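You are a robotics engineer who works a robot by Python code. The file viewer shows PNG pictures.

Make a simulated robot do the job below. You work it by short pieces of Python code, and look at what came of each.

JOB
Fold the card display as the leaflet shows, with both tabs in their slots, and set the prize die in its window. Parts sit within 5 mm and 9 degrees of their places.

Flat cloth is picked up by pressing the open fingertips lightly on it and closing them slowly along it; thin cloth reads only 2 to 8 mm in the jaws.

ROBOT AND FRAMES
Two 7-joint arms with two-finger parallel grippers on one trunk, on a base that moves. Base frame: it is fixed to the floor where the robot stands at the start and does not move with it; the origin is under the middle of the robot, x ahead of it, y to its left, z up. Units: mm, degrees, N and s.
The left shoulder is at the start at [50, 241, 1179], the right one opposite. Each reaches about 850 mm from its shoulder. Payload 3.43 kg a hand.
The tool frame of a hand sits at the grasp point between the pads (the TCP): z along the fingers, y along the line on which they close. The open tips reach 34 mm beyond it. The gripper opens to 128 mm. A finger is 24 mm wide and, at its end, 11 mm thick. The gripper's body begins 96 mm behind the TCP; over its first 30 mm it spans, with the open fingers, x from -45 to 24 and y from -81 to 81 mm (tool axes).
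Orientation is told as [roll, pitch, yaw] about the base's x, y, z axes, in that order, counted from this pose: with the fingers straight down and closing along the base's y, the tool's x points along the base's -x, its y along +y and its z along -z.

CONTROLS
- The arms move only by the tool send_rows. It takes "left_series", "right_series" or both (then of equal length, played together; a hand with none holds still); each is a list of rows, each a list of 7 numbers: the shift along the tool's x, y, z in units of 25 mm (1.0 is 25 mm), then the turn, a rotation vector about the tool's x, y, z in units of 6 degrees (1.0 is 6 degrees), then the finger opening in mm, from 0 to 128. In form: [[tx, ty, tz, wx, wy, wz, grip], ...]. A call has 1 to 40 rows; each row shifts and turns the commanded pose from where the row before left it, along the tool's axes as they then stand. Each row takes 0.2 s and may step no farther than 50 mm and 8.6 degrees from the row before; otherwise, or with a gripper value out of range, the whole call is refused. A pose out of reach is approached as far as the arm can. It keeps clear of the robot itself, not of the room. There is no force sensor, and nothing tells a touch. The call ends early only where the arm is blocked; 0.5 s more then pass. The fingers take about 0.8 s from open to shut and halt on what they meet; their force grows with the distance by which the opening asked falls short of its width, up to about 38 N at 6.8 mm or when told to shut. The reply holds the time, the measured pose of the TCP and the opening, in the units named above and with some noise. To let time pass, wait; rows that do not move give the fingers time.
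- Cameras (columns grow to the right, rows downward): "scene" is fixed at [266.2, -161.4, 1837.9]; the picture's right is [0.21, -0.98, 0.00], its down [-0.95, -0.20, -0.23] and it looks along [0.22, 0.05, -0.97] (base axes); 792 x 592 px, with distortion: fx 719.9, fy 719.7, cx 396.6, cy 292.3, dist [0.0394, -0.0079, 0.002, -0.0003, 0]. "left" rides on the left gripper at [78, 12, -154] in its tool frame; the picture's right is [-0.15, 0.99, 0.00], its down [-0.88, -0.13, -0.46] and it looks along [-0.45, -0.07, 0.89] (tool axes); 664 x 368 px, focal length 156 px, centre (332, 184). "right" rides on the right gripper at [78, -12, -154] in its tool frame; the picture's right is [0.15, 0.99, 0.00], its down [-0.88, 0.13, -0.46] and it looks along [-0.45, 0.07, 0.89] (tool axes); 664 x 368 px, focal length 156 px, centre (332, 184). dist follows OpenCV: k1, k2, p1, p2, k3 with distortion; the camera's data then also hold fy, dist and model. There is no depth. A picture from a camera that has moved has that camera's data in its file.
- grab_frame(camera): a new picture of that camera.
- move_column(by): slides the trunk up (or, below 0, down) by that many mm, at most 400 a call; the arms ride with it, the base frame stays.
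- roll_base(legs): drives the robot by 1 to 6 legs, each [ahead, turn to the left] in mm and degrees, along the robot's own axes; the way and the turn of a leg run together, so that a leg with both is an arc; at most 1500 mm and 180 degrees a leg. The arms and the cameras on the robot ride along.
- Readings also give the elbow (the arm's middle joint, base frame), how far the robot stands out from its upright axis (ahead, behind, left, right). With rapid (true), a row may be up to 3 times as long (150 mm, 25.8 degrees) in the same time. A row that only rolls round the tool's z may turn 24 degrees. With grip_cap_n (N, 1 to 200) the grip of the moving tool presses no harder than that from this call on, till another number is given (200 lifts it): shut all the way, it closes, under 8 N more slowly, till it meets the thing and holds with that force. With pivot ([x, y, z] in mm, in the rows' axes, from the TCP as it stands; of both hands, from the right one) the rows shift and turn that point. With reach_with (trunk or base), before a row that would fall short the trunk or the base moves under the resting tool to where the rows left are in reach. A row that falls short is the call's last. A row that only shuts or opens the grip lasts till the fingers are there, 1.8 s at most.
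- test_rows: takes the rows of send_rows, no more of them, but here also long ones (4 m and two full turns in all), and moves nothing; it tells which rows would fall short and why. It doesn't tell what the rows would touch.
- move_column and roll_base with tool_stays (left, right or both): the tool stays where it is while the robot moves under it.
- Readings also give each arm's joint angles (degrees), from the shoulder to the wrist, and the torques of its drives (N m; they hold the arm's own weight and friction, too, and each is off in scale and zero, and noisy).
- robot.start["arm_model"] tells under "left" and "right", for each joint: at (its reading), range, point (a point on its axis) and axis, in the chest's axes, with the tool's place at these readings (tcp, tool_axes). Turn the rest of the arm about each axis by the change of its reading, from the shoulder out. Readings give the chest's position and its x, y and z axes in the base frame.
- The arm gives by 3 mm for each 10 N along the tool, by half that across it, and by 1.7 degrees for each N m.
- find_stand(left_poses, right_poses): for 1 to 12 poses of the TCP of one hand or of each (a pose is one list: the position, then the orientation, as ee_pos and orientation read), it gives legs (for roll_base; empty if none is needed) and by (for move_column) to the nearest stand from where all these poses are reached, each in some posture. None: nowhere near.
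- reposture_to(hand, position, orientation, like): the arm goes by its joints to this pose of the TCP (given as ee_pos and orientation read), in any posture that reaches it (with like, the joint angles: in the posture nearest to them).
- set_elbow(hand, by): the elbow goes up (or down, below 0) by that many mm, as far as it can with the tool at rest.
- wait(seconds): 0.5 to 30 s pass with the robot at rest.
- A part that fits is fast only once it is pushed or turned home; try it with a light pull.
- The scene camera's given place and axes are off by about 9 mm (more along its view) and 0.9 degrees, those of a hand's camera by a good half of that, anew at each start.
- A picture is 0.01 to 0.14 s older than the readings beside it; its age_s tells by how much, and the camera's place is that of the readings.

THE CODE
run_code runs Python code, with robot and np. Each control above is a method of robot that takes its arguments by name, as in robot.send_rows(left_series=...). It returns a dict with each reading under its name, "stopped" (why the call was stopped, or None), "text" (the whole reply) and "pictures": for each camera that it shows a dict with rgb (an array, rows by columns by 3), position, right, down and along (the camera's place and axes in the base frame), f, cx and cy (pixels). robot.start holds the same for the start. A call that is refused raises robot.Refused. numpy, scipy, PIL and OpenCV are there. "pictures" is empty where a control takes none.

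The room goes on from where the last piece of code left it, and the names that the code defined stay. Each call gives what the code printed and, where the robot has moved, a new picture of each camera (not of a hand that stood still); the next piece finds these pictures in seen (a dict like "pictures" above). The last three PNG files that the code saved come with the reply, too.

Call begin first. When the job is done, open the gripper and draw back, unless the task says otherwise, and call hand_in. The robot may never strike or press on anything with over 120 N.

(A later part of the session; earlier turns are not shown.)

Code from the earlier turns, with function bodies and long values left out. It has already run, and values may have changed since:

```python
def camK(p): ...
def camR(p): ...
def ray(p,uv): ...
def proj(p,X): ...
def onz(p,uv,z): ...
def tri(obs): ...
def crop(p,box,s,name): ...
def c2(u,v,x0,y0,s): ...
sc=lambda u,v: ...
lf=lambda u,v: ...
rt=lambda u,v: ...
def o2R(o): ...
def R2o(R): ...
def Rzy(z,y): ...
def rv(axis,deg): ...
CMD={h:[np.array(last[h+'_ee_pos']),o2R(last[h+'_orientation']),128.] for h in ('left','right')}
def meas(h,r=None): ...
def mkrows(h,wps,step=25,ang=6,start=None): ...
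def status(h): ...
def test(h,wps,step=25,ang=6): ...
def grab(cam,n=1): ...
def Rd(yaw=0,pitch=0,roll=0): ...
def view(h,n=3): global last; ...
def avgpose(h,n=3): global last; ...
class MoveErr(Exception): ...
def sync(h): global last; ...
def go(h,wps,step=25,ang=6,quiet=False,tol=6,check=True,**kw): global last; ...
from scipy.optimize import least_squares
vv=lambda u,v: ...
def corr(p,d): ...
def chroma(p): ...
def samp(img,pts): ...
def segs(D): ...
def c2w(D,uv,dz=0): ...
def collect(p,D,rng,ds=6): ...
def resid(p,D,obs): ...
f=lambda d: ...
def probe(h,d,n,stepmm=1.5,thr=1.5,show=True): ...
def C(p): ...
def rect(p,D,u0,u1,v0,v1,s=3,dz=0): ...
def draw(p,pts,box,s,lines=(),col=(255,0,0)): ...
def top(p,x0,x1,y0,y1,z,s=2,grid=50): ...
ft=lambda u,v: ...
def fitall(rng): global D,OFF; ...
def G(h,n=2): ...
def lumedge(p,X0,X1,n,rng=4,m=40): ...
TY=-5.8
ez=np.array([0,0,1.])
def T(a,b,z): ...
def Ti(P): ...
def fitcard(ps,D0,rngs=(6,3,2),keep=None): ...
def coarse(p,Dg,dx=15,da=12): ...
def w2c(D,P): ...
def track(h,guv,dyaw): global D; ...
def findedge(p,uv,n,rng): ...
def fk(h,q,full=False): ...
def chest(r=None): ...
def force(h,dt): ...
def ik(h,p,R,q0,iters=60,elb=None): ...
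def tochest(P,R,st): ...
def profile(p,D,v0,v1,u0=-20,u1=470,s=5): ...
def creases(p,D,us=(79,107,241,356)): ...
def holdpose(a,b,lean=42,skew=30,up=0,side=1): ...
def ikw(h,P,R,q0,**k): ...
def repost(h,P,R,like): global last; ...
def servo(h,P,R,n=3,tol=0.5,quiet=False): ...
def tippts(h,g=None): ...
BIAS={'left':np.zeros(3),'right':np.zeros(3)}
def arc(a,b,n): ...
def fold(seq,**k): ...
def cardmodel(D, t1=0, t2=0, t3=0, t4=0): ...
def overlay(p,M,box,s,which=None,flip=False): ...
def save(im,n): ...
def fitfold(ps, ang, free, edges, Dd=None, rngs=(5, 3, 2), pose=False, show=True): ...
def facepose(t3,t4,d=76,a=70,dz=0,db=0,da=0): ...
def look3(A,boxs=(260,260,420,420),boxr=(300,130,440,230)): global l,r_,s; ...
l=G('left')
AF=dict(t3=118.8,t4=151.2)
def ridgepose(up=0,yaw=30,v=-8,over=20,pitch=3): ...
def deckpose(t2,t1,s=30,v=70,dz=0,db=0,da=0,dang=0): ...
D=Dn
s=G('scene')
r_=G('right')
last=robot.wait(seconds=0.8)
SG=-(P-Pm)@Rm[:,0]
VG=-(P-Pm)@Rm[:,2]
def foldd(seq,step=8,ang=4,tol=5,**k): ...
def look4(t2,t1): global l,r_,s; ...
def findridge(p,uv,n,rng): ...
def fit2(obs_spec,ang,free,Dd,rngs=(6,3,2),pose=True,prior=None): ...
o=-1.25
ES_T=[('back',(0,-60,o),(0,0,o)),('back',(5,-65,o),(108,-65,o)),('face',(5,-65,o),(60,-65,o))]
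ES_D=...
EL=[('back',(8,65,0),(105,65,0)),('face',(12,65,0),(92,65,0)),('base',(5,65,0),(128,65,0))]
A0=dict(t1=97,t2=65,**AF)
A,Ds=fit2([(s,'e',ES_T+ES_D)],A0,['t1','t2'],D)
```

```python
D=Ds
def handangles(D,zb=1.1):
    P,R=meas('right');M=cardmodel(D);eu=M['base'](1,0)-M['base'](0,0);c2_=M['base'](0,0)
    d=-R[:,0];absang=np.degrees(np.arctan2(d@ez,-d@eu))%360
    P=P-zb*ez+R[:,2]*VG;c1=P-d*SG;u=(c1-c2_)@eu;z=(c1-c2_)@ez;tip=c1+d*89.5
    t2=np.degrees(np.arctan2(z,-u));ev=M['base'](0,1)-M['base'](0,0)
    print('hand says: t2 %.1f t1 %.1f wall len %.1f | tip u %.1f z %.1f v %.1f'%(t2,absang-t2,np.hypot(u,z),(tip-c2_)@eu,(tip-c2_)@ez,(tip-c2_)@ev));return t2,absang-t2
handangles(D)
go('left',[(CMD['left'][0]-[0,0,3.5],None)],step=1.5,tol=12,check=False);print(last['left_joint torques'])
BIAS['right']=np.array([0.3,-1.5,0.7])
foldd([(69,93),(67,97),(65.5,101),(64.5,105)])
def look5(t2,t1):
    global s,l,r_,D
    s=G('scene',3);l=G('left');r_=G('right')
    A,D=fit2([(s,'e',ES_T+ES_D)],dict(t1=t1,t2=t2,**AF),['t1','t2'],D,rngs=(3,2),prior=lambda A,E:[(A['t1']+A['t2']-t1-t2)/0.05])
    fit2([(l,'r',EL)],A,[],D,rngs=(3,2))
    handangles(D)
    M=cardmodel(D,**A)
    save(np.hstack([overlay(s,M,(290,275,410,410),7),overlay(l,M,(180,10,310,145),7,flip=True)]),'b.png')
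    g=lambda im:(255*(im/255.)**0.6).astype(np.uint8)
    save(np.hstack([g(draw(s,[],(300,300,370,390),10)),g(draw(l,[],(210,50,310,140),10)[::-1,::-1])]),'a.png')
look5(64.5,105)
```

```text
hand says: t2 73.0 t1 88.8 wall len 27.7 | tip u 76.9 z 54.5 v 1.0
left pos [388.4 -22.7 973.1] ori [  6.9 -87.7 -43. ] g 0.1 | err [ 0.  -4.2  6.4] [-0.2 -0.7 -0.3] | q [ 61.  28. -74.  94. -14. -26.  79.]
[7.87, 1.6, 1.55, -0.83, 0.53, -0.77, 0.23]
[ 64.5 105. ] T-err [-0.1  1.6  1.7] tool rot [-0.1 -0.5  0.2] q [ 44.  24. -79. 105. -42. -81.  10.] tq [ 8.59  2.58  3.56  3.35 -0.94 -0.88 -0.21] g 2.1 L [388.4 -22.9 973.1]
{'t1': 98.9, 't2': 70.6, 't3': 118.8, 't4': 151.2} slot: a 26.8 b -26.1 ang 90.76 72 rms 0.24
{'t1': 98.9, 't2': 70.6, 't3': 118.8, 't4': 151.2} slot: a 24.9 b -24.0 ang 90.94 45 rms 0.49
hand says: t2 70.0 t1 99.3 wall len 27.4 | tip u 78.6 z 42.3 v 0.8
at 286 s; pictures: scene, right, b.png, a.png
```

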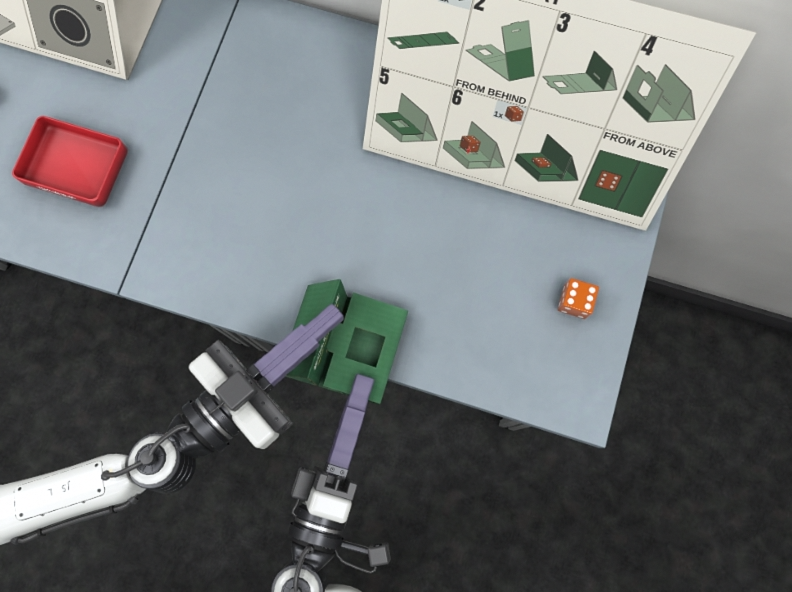

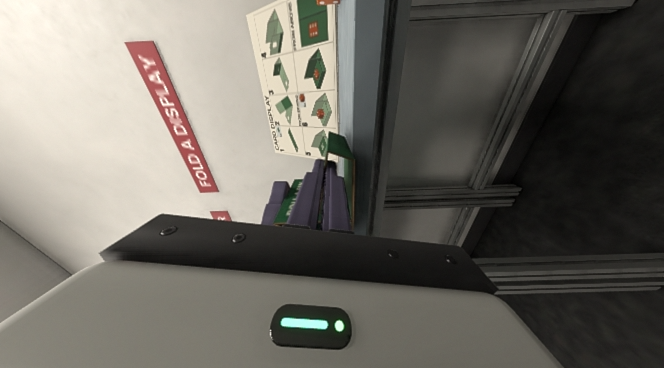

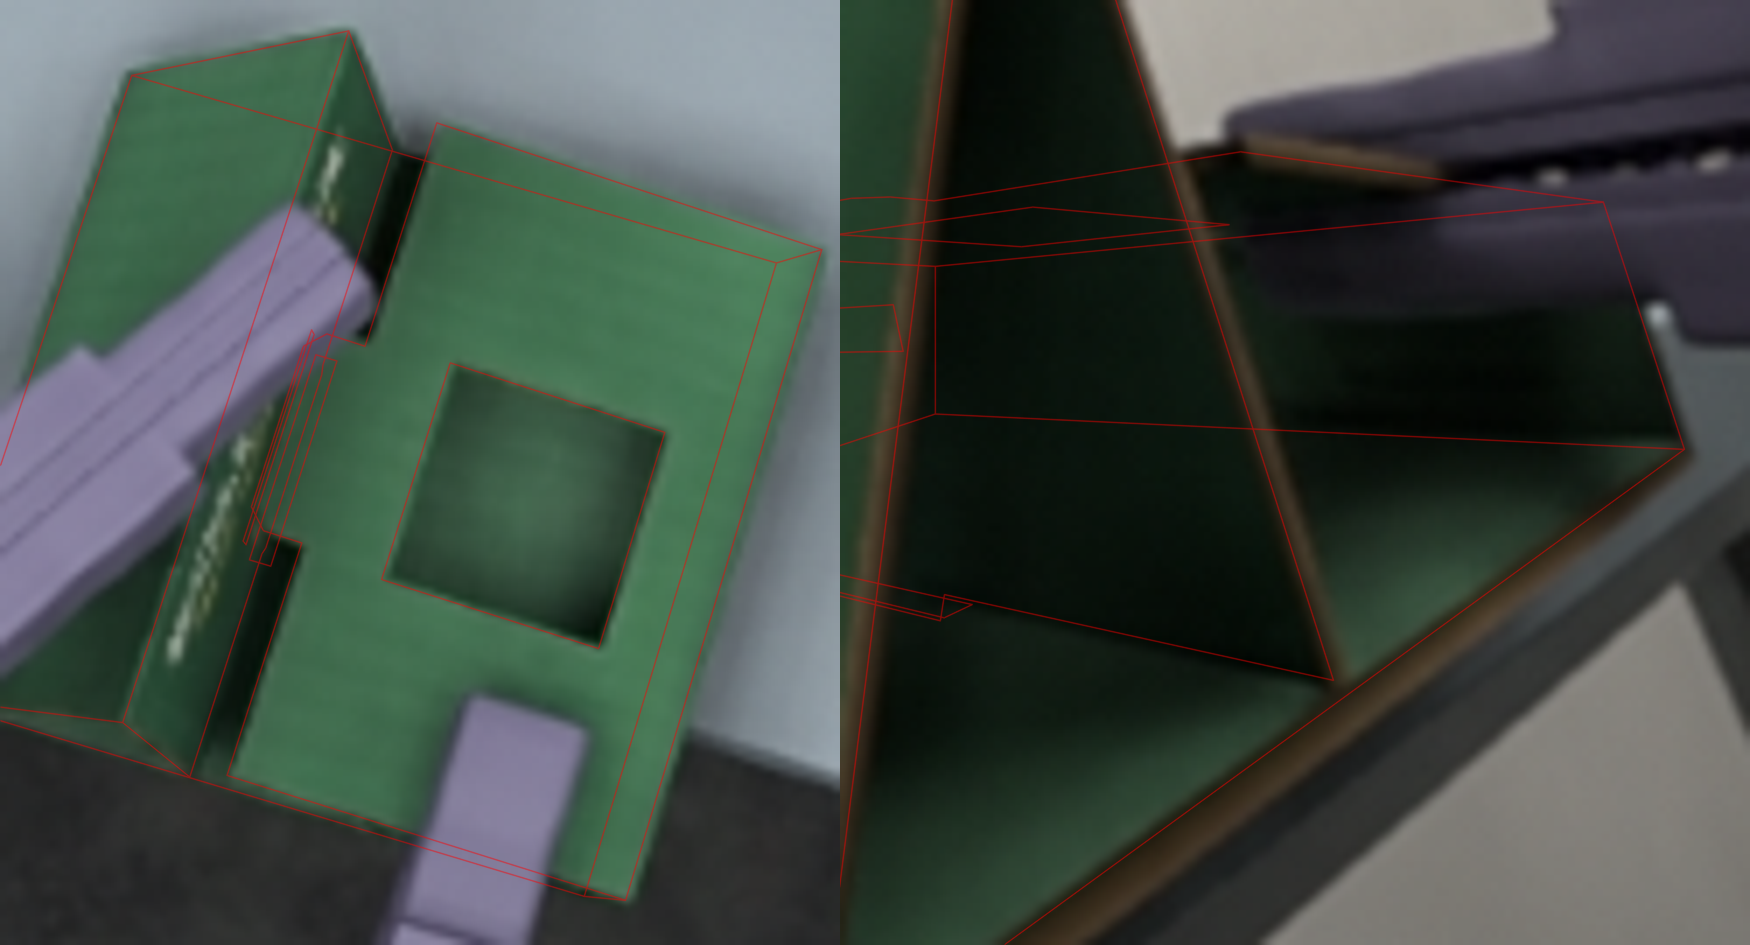

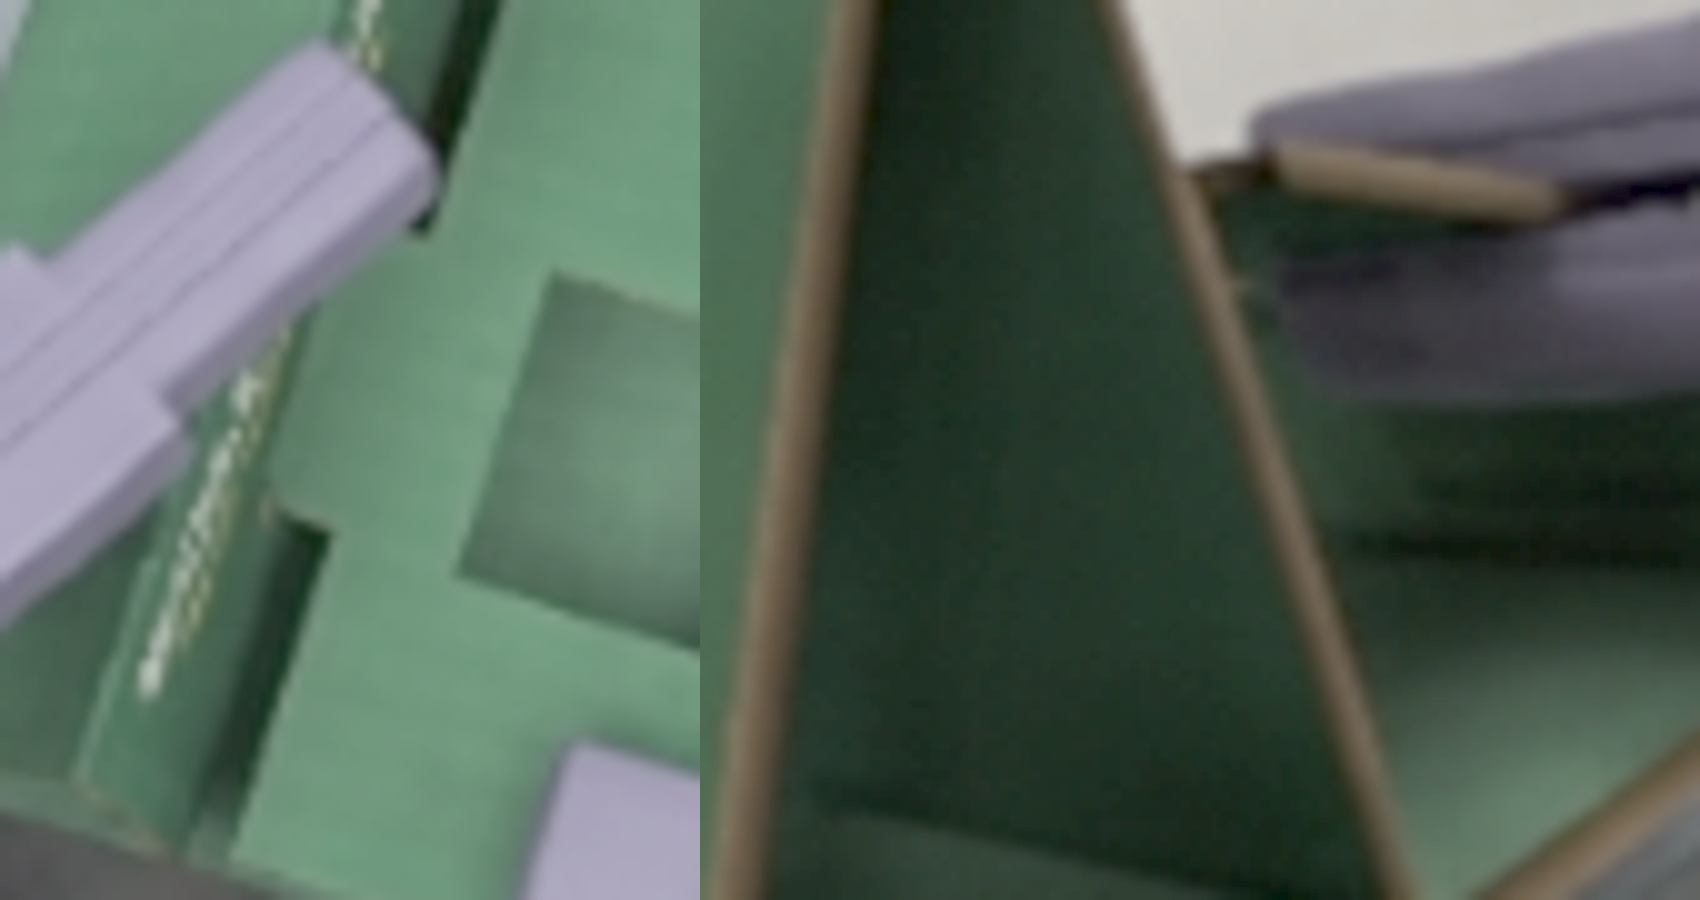

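```python
for t2,t1 in ((67.5,104.5),(67,107.5),(66.7,109.5)):
    foldd([(t2,t1)],db=-2.6,dz=-0.3,tol=7);a2,a1=handangles(D)
look5(a2,a1)
```

```text
[ 67.5 104.5] T-err [-0.5  1.2  1.5] tool rot [ 0.  -0.4  0.5] q [ 44.  25. -80. 105. -42. -80.   9.] tq [ 8.79  2.41  3.74  3.23 -0.96 -0.91 -0.23] g 2.1 L [388.4 -23.1 973.1]
hand says: t2 66.0 t1 105.5 wall len 28.3 | tip u 77.0 z 39.1 v 1.0
[ 67.  107.5] T-err [0.4 2.3 0.3] tool rot [-0.3 -0.5  0.4] q [ 45.  25. -81. 105. -41. -81.   7.] tq [ 9.06  2.98  3.89  2.99 -0.98 -1.04 -0.2 ] g 2.1 L [388.4 -23.1 973.1]
hand says: t2 66.5 t1 107.6 wall len 26.4 | tip u 78.5 z 33.5 v 0.2
[ 66.7 109.5] T-err [-0.4  2.3  1.7] tool rot [-0.  -0.6  0.3] q [ 46.  25. -81. 104. -41. -81.   6.] tq [ 9.27  3.25  3.99  3.37 -1.08 -0.99 -0.22] g 2.1 L [388.4 -23.1 973.1]
hand says: t2 67.8 t1 108.1 wall len 28.0 | tip u 78.7 z 32.3 v 1.1
{'t1': 108.9, 't2': 67.0, 't3': 118.8, 't4': 151.2} slot: a 26.8 b -26.5 ang 91.40 72 rms 0.21
{'t1': 108.9, 't2': 67.0, 't3': 118.8, 't4': 151.2} slot: a 24.8 b -24.4 ang 91.48 43 rms 0.48
hand says: t2 68.5 t1 107.4 wall len 27.8 | tip u 79.1 z 32.3 v 1.1
at 288 s; pictures: scene, right, b.png, a.png
```

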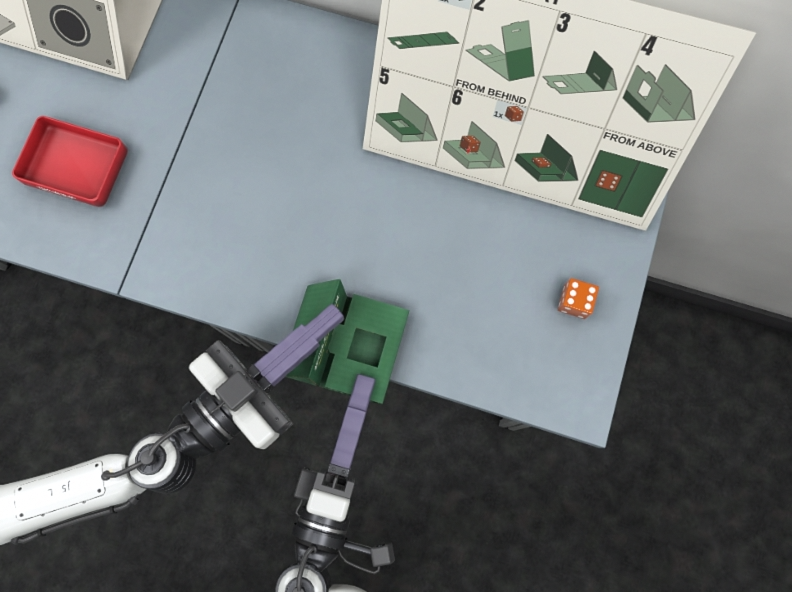

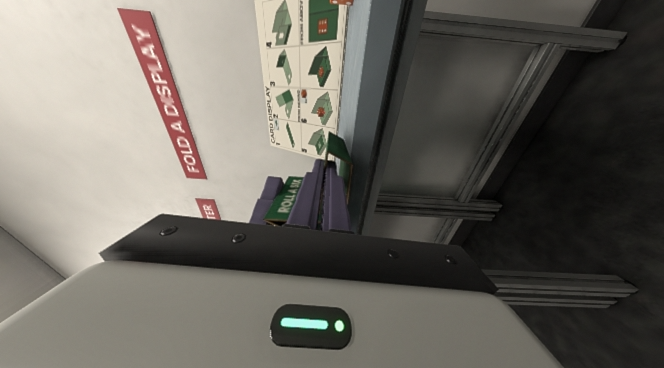

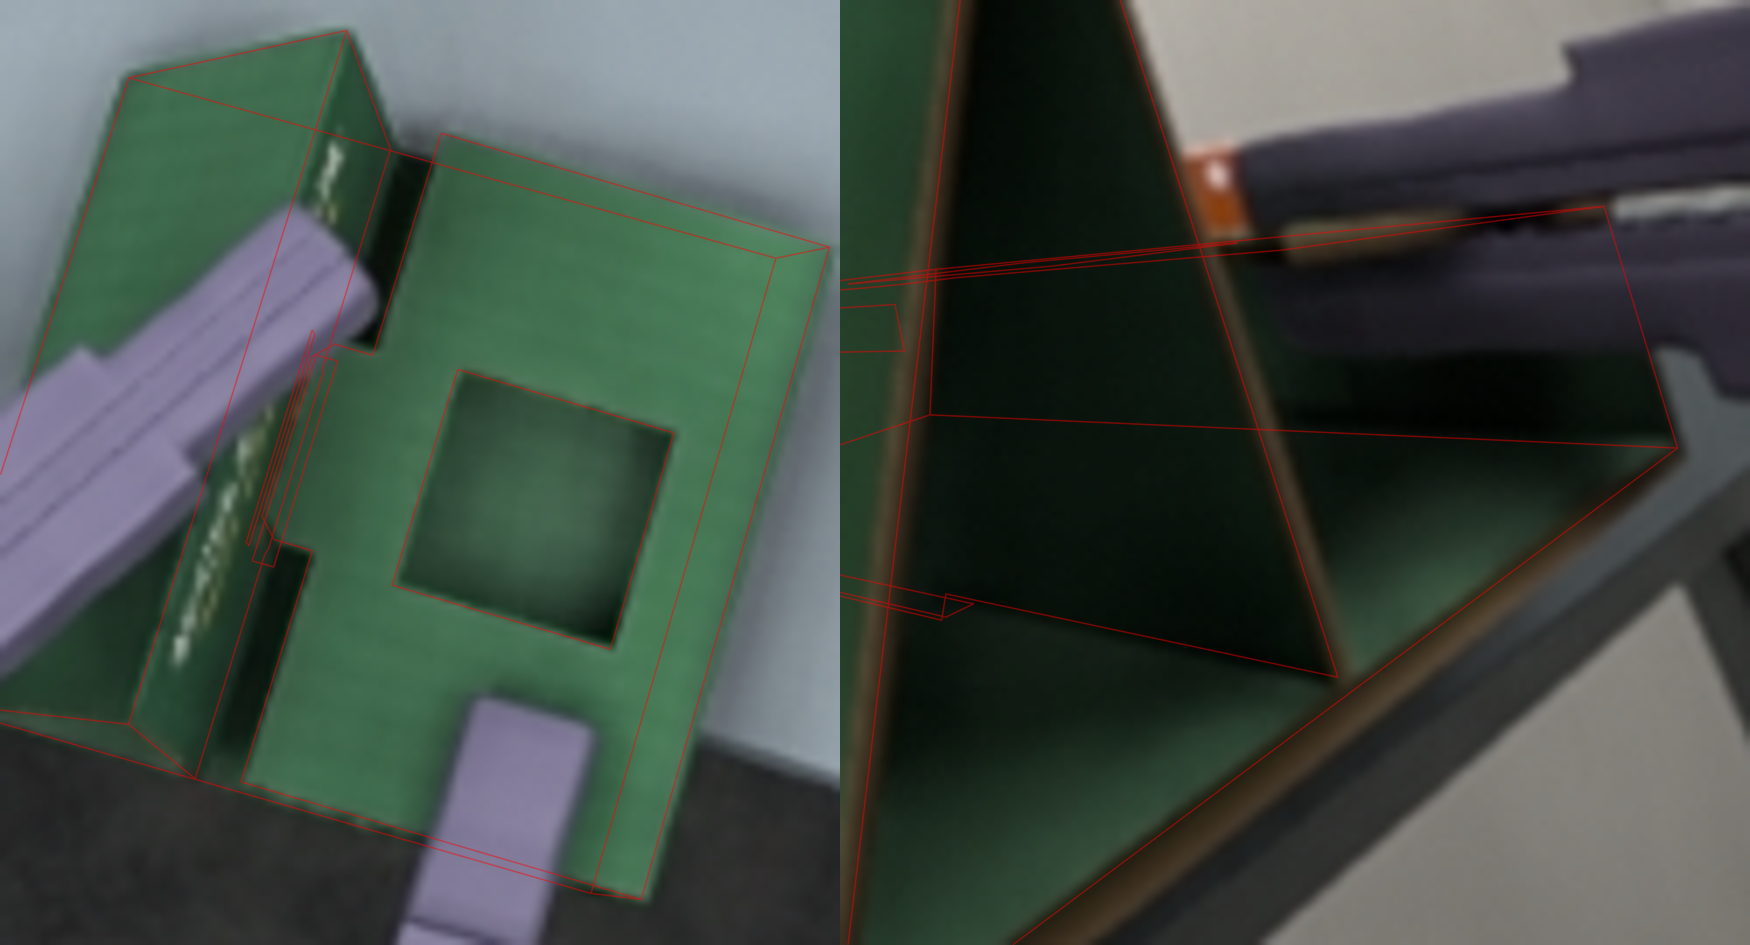

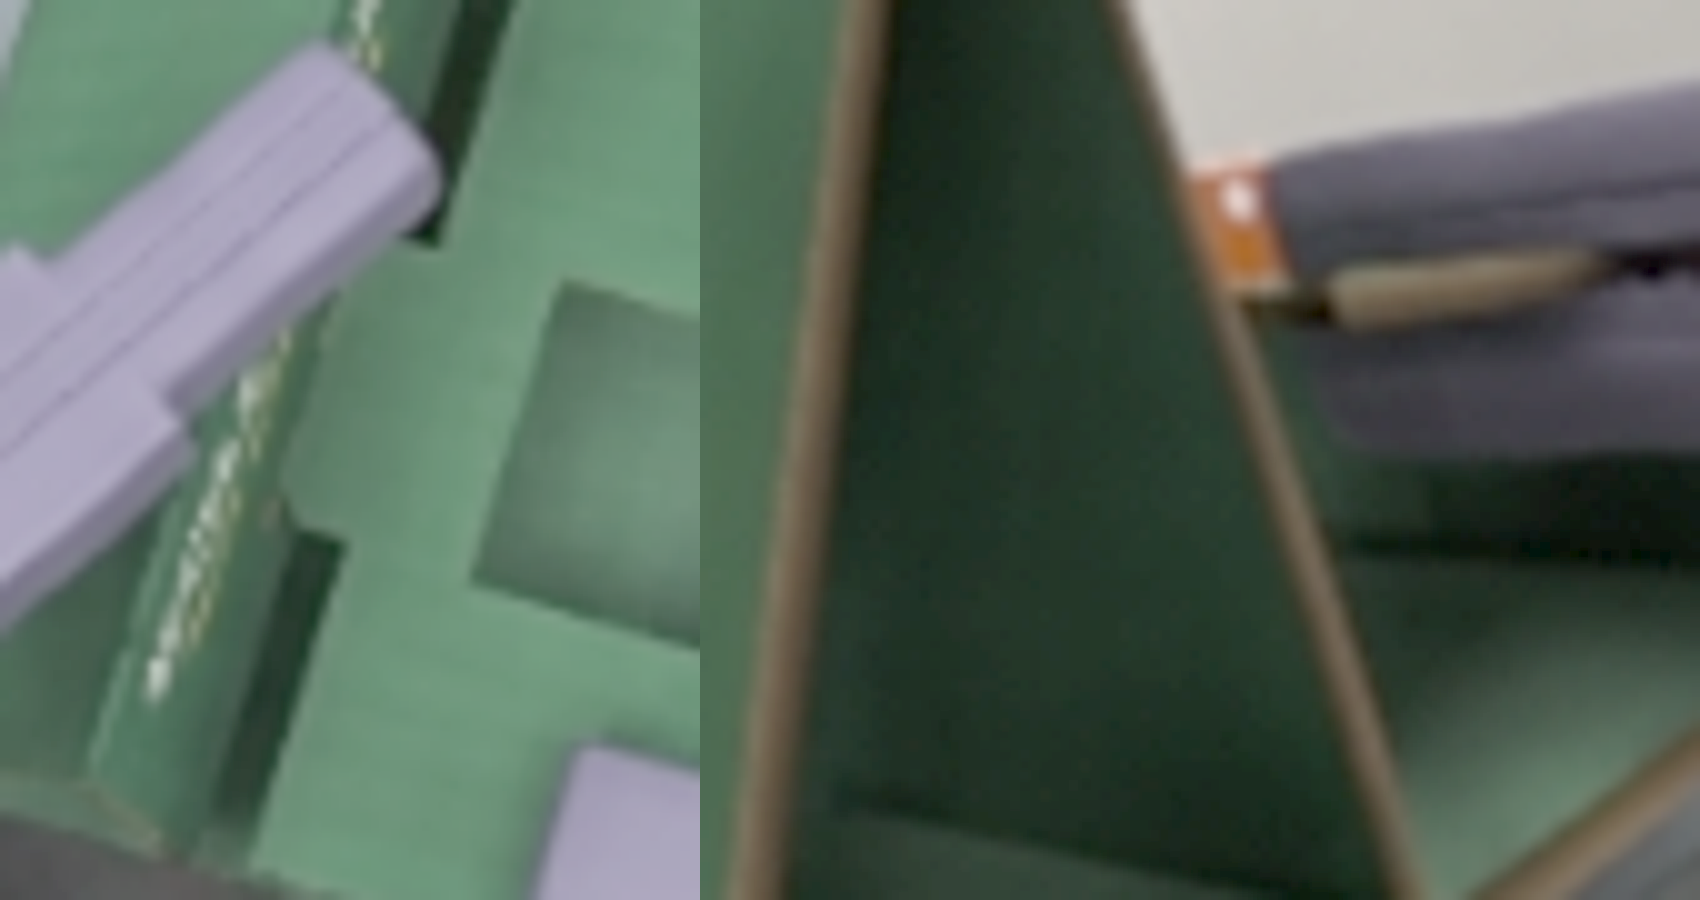

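```python
Dc=dict(D)
for t2,t1,db in ((66.7,110.8,-2.2),(66.7,112,-2.0),(67.5,111.3,-1.0)):
    foldd([(t2,t1)],db=db,dz=-0.3,tol=7);a2,a1=handangles(D)
look5(a2,a1)
```

```text
[ 66.7 110.8] T-err [-0.5  2.8  2.4] tool rot [-0.1 -0.3  0.3] q [ 46.  26. -82. 105. -41. -81.   5.] tq [ 8.76  2.28  3.71  3.6  -0.96 -0.85 -0.22] g 2.1 L [386.3 -24.3 974.1]
hand says: t2 69.0 t1 108.2 wall len 28.3 | tip u 79.3 z 30.8 v 0.8
[ 66.7 112. ] T-err [0.1 2.2 0.8] tool rot [ 0.1 -0.3  0.3] q [ 46.  26. -82. 105. -41. -81.   4.] tq [ 8.74  2.82  3.63  3.28 -1.03 -0.92 -0.19] g 2.1 L [386.3 -24.3 974.1]
hand says: t2 67.2 t1 111.2 wall len 27.2 | tip u 78.9 z 27.6 v 0.2
[ 67.5 111.3] T-err [-0.5  2.1  0.4] tool rot [-0.  -0.3  0.2] q [ 46.  26. -82. 104. -41. -81.   3.] tq [ 8.66  0.98  3.66  3.42 -1.01 -0.75 -0.17] g 2.1 L [386.2 -24.3 974.1]
hand says: t2 69.5 t1 109.1 wall len 26.4 | tip u 80.2 z 26.9 v 0.7
{'t1': 110.1, 't2': 68.5, 't3': 118.8, 't4': 151.2} slot: a 26.8 b -26.9 ang 91.78 72 rms 0.21
{'t1': 110.1, 't2': 68.5, 't3': 118.8, 't4': 151.2} slot: a 24.8 b -24.7 ang 91.80 43 rms 0.48
hand says: t2 70.3 t1 108.3 wall len 26.3 | tip u 80.6 z 26.9 v 0.7
at 289 s; pictures: scene, b.png, a.png
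```

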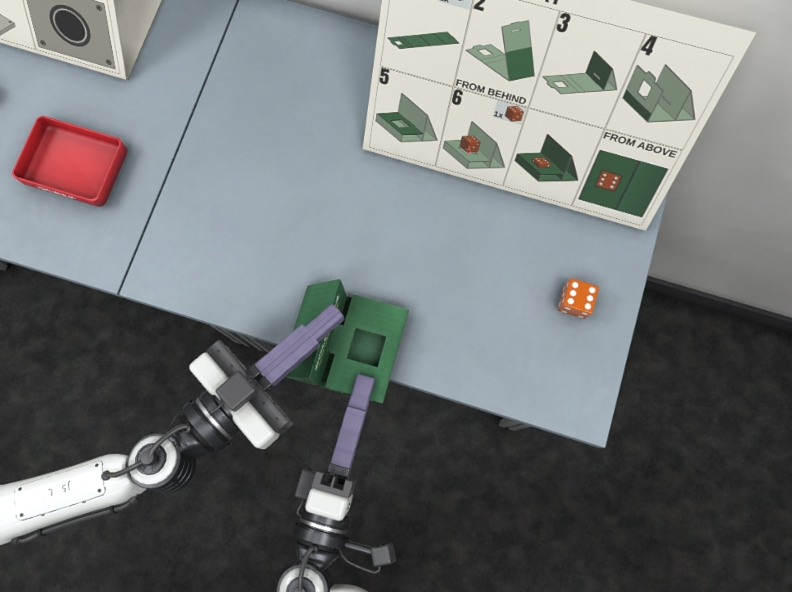

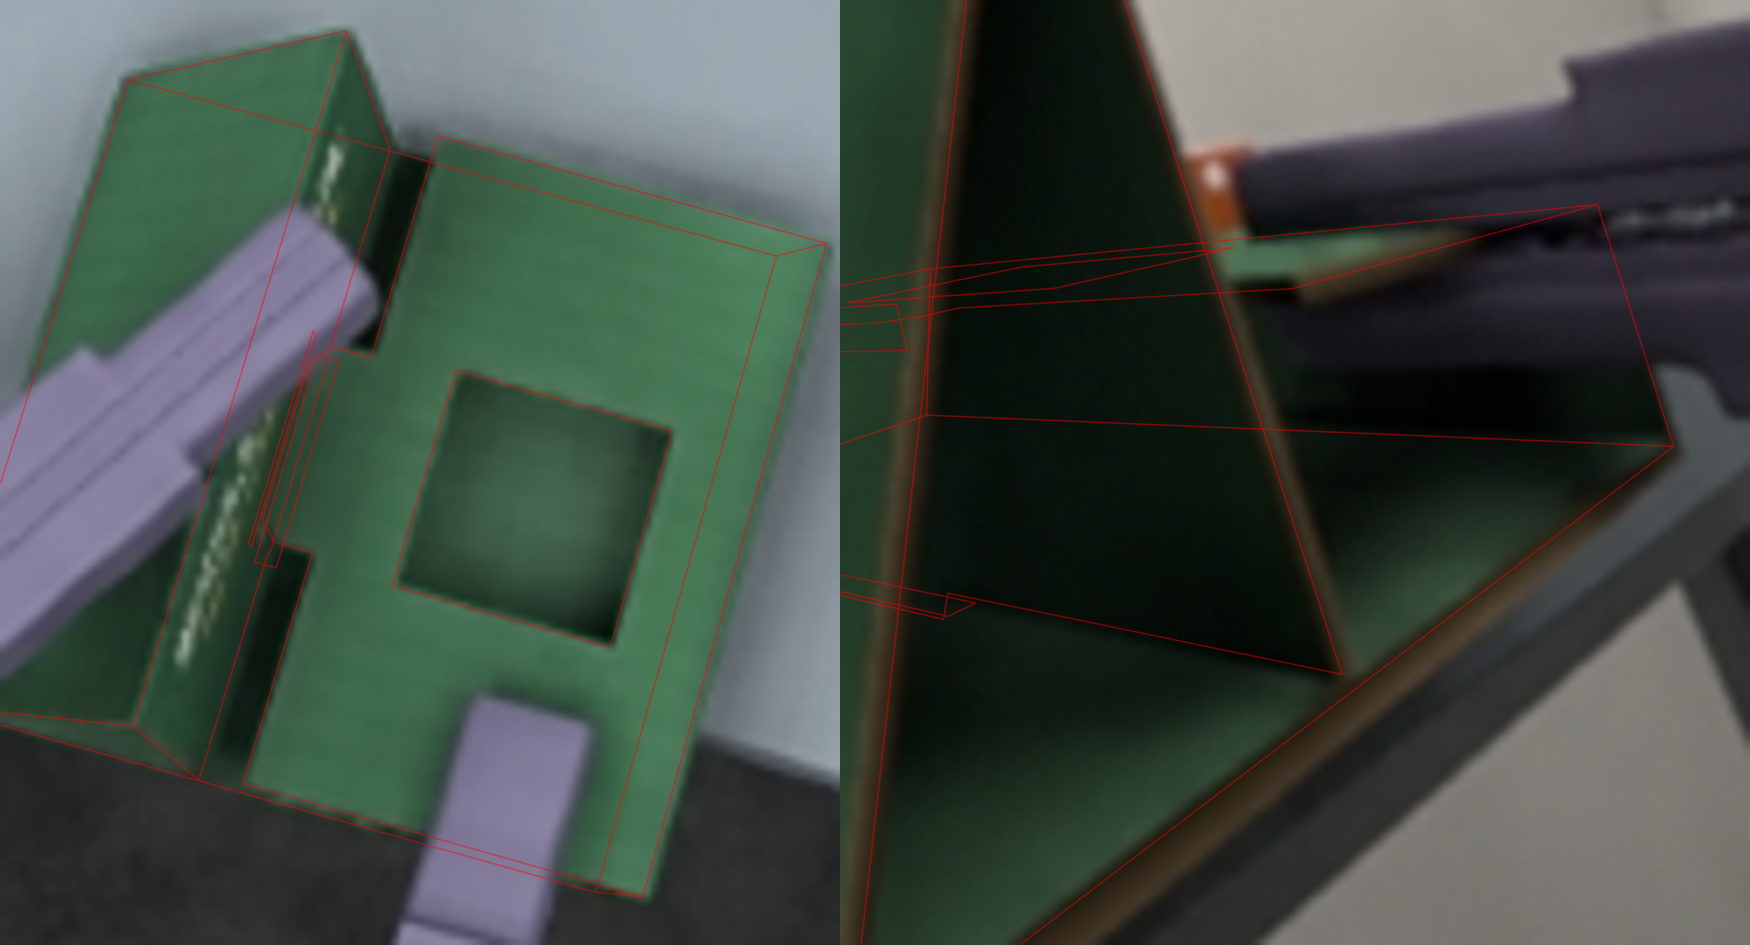

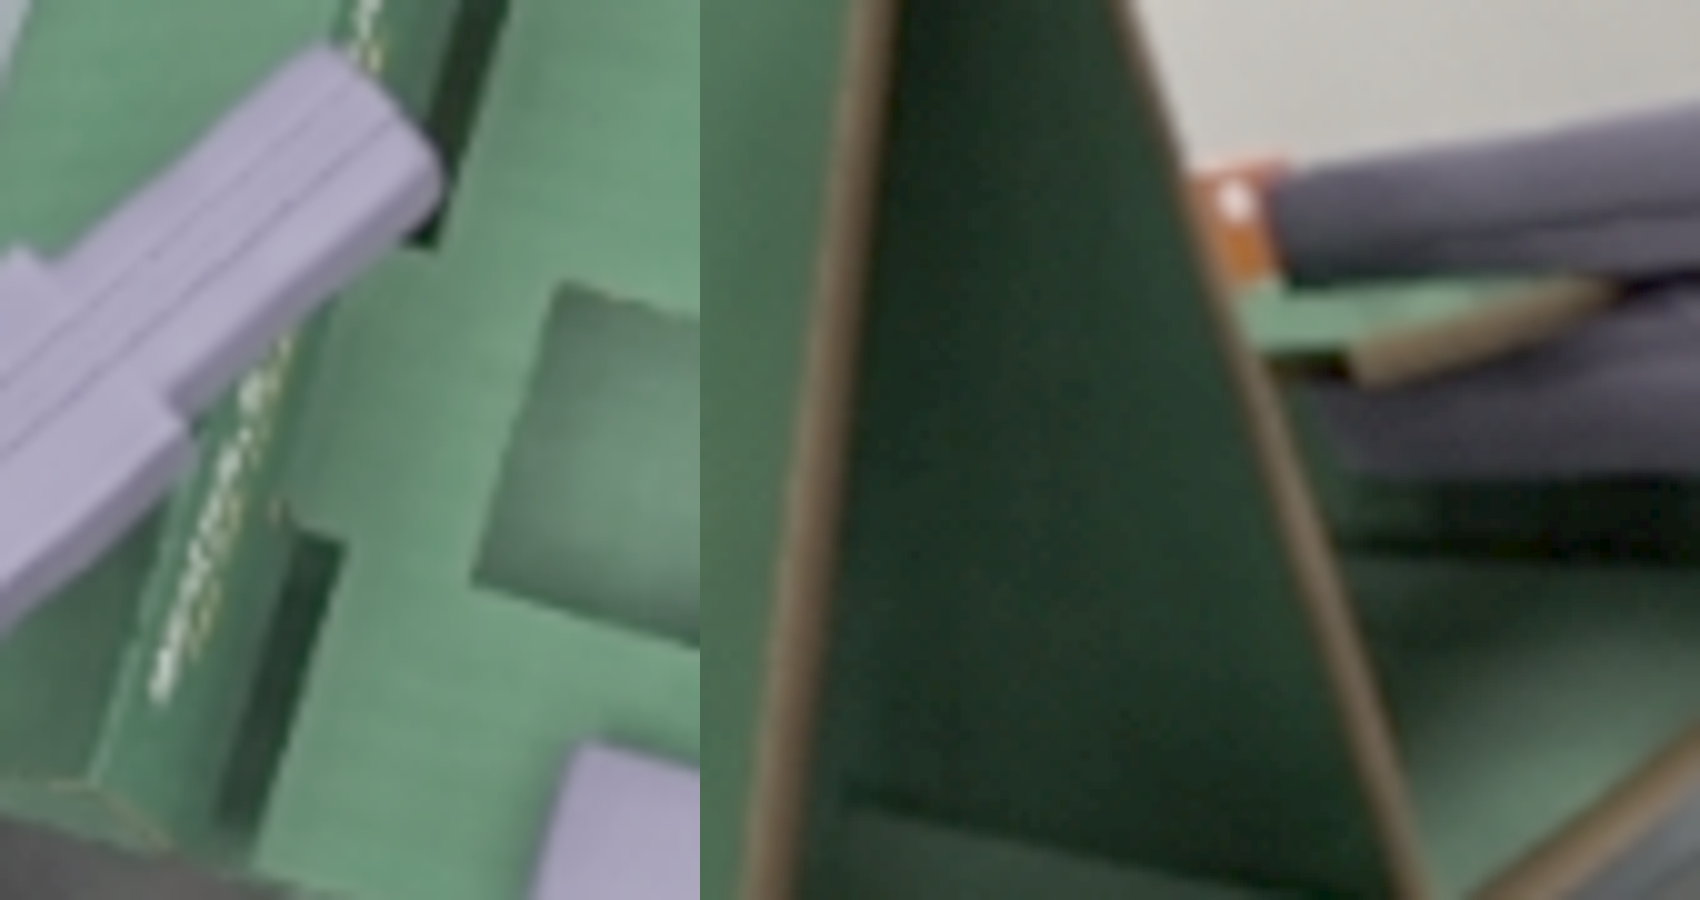

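```python
def lvl(t2,zt=28): 
    return (t2,180-np.degrees(np.arcsin((zt-28*np.sin(np.radians(t2)))/85))-t2)
for t2,db in ((70,-0.6),(73,-0.3)):
    foldd([lvl(t2)],db=db,dz=0,tol=7);a2,a1=handangles(D)
look5(a2,a1)
```

```text
[ 70.  108.9] T-err [-0.5  1.7 -0.1] tool rot [-0. -0. -0.] q [ 46.  26. -82. 104. -41. -81.   3.] tq [ 9.56  0.64  3.87  3.84 -1.21 -0.5  -0.18] g 2.1 L [386.3 -24.3 974.1]
hand says: t2 71.4 t1 107.5 wall len 26.5 | tip u 81.0 z 26.8 v 0.5
[ 73.  106.2] T-err [0.1 1.1 1.2] tool rot [-0.  -0.   0.3] q [ 46.  25. -82. 104. -41. -81.   3.] tq [ 9.62  1.56  4.18  4.13 -1.21 -0.44 -0.15] g 2.1 L [386.3 -24.2 974.1]
hand says: t2 74.5 t1 104.4 wall len 27.7 | tip u 82.1 z 28.4 v -0.1
{'t1': 105.7, 't2': 73.2, 't3': 118.8, 't4': 151.2} slot: a 26.8 b -26.8 ang 91.99 72 rms 0.23
{'t1': 105.7, 't2': 73.2, 't3': 118.8, 't4': 151.2} slot: a 25.0 b -24.6 ang 92.21 42 rms 0.52
hand says: t2 74.5 t1 104.4 wall len 27.7 | tip u 82.1 z 28.4 v -0.1
at 290 s; pictures: scene, b.png, a.png
```

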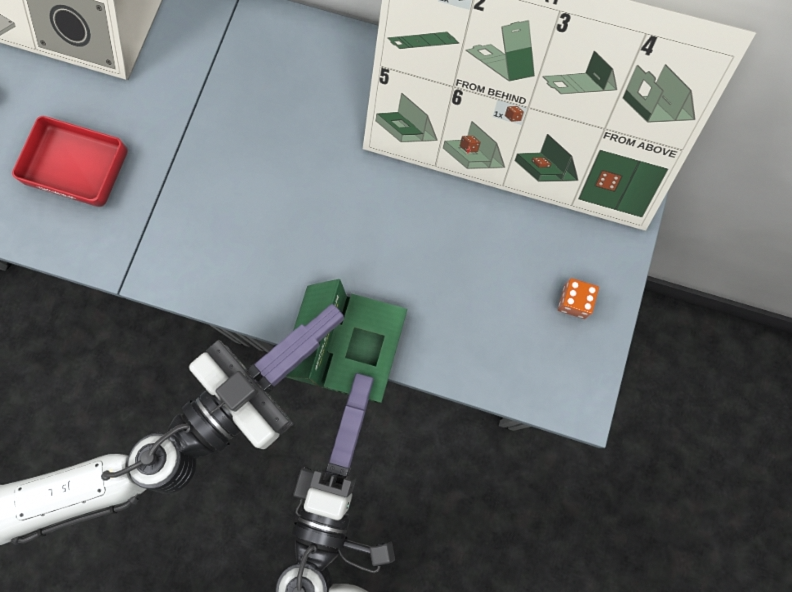

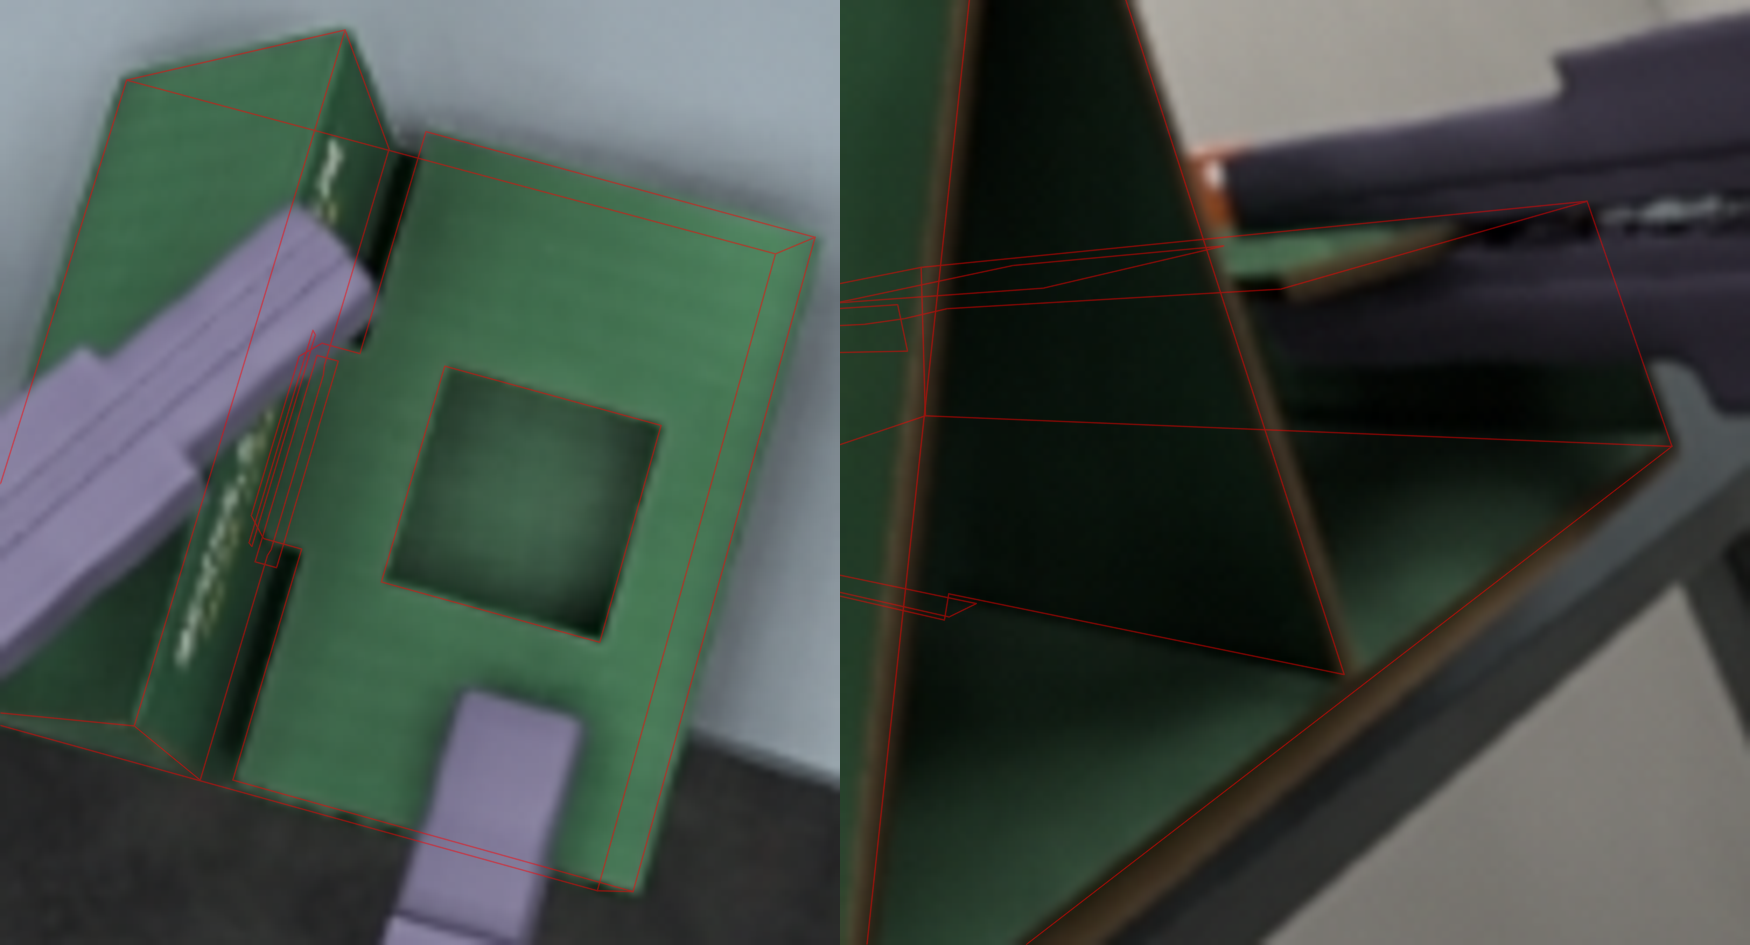

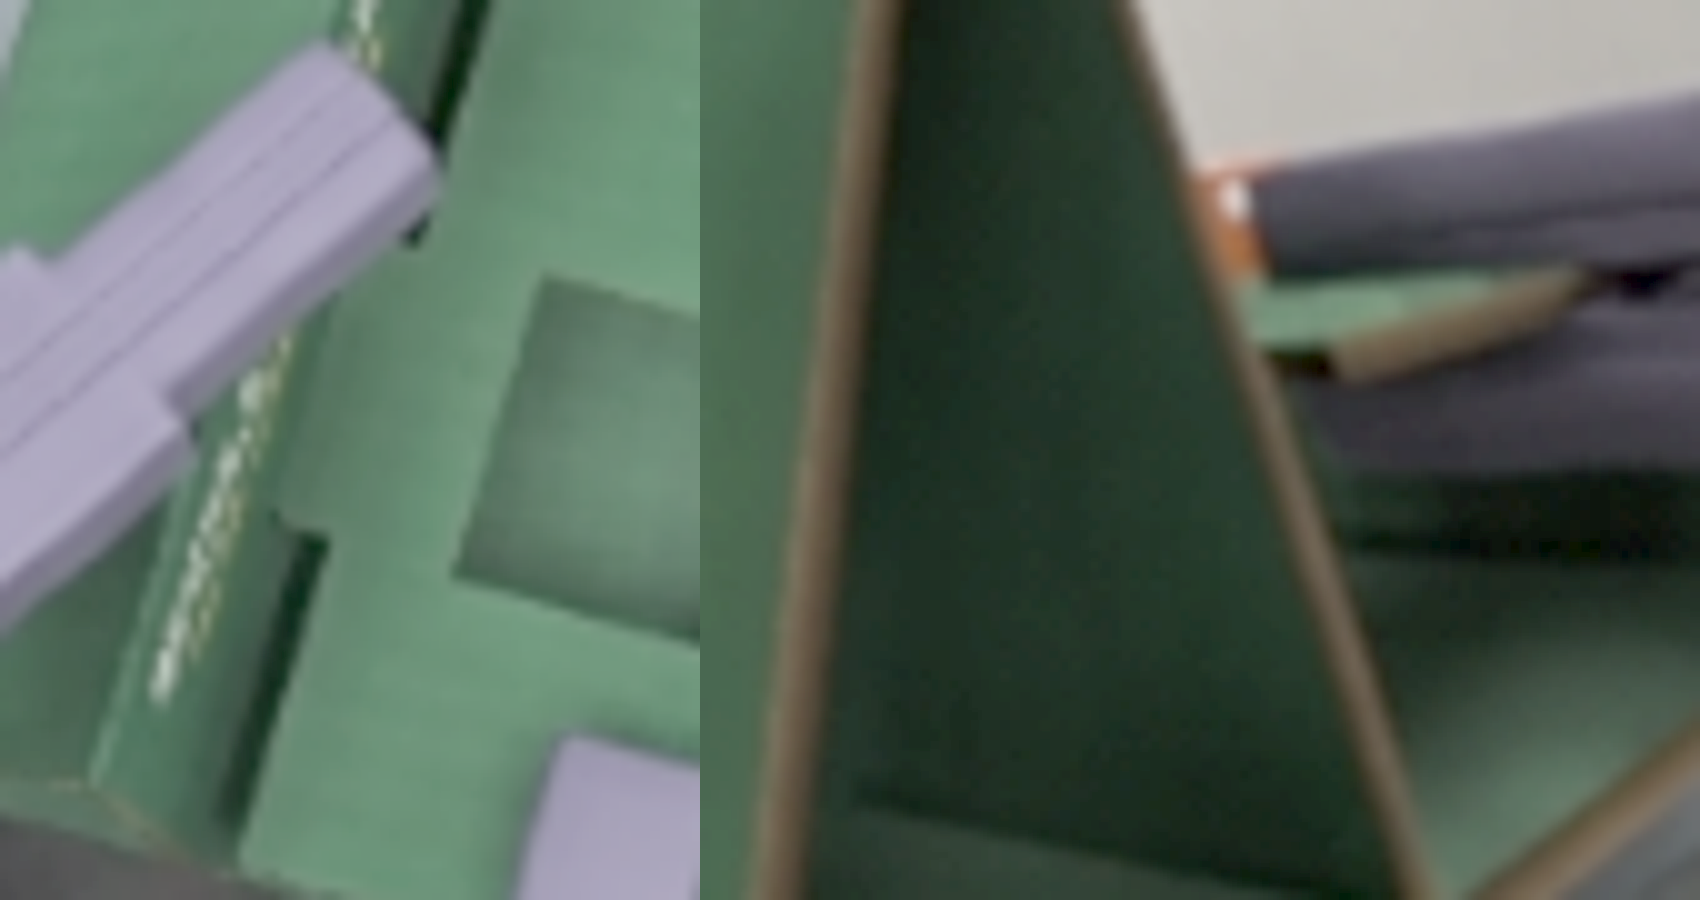

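```python
for t2,db in ((77,0),(81,0.3),(85,0.6),(89,0.8)):
    foldd([lvl(t2)],db=db,dz=0,tol=6);a2,a1=handangles(D)
look5(a2,a1)
```

```text
[ 77.  102.5] T-err [ 0.  -0.3  0.7] tool rot [-0.  -0.1  0.3] q [ 46.  25. -82. 104. -41. -81.   3.] tq [10.26  0.58  4.41  4.31 -1.45 -0.29 -0.09] g 2.1 L [386.4 -24.2 974.2]
hand says: t2 76.5 t1 102.7 wall len 27.5 | tip u 83.0 z 28.0 v 0.1
[81.  98.8] T-err [-0.9 -0.5  1.5] tool rot [-0.  -0.   0.3] q [ 46.  25. -82. 104. -41. -81.   2.] tq [10.16 -0.33  4.12  3.95 -1.41 -0.16 -0.08] g 2.1 L [386.4 -24.2 974.1]
hand says: t2 80.8 t1 98.7 wall len 28.3 | tip u 85.0 z 28.7 v 0.9
[85.  94.9] T-err [ 0.7 -1.8  1.2] tool rot [0.  0.1 0.3] q [ 46.  25. -82. 104. -41. -81.   2.] tq [10.33 -2.09  3.71  4.45 -1.58  0.32 -0.19] g 2.1 L [386.5 -23.9 974.1]
hand says: t2 82.4 t1 97.2 wall len 28.1 | tip u 85.8 z 28.5 v -0.7
[89. 91.] T-err [ 0.7 -2.8  0.1] tool rot [0.1 0.3 0.1] q [ 46.  24. -82. 104. -41. -81.   2.] tq [10.41 -2.52  3.89  5.   -1.53  0.63 -0.15] g 2.1 L [387.9 -21.2 972.4]
hand says: t2 83.9 t1 96.0 wall len 27.2 | tip u 86.6 z 27.2 v -1.0
{'t1': 98.6, 't2': 81.3, 't3': 118.8, 't4': 151.2} slot: a 27.4 b -25.2 ang 91.85 72 rms 0.23
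{'t1': 98.6, 't2': 81.3, 't3': 118.8, 't4': 151.2} slot: a 27.0 b -25.5 ang 92.11 45 rms 0.75
hand says: t2 80.6 t1 99.3 wall len 27.4 | tip u 85.0 z 27.2 v -0.3
at 292 s; pictures: scene, right, b.png, a.png
```

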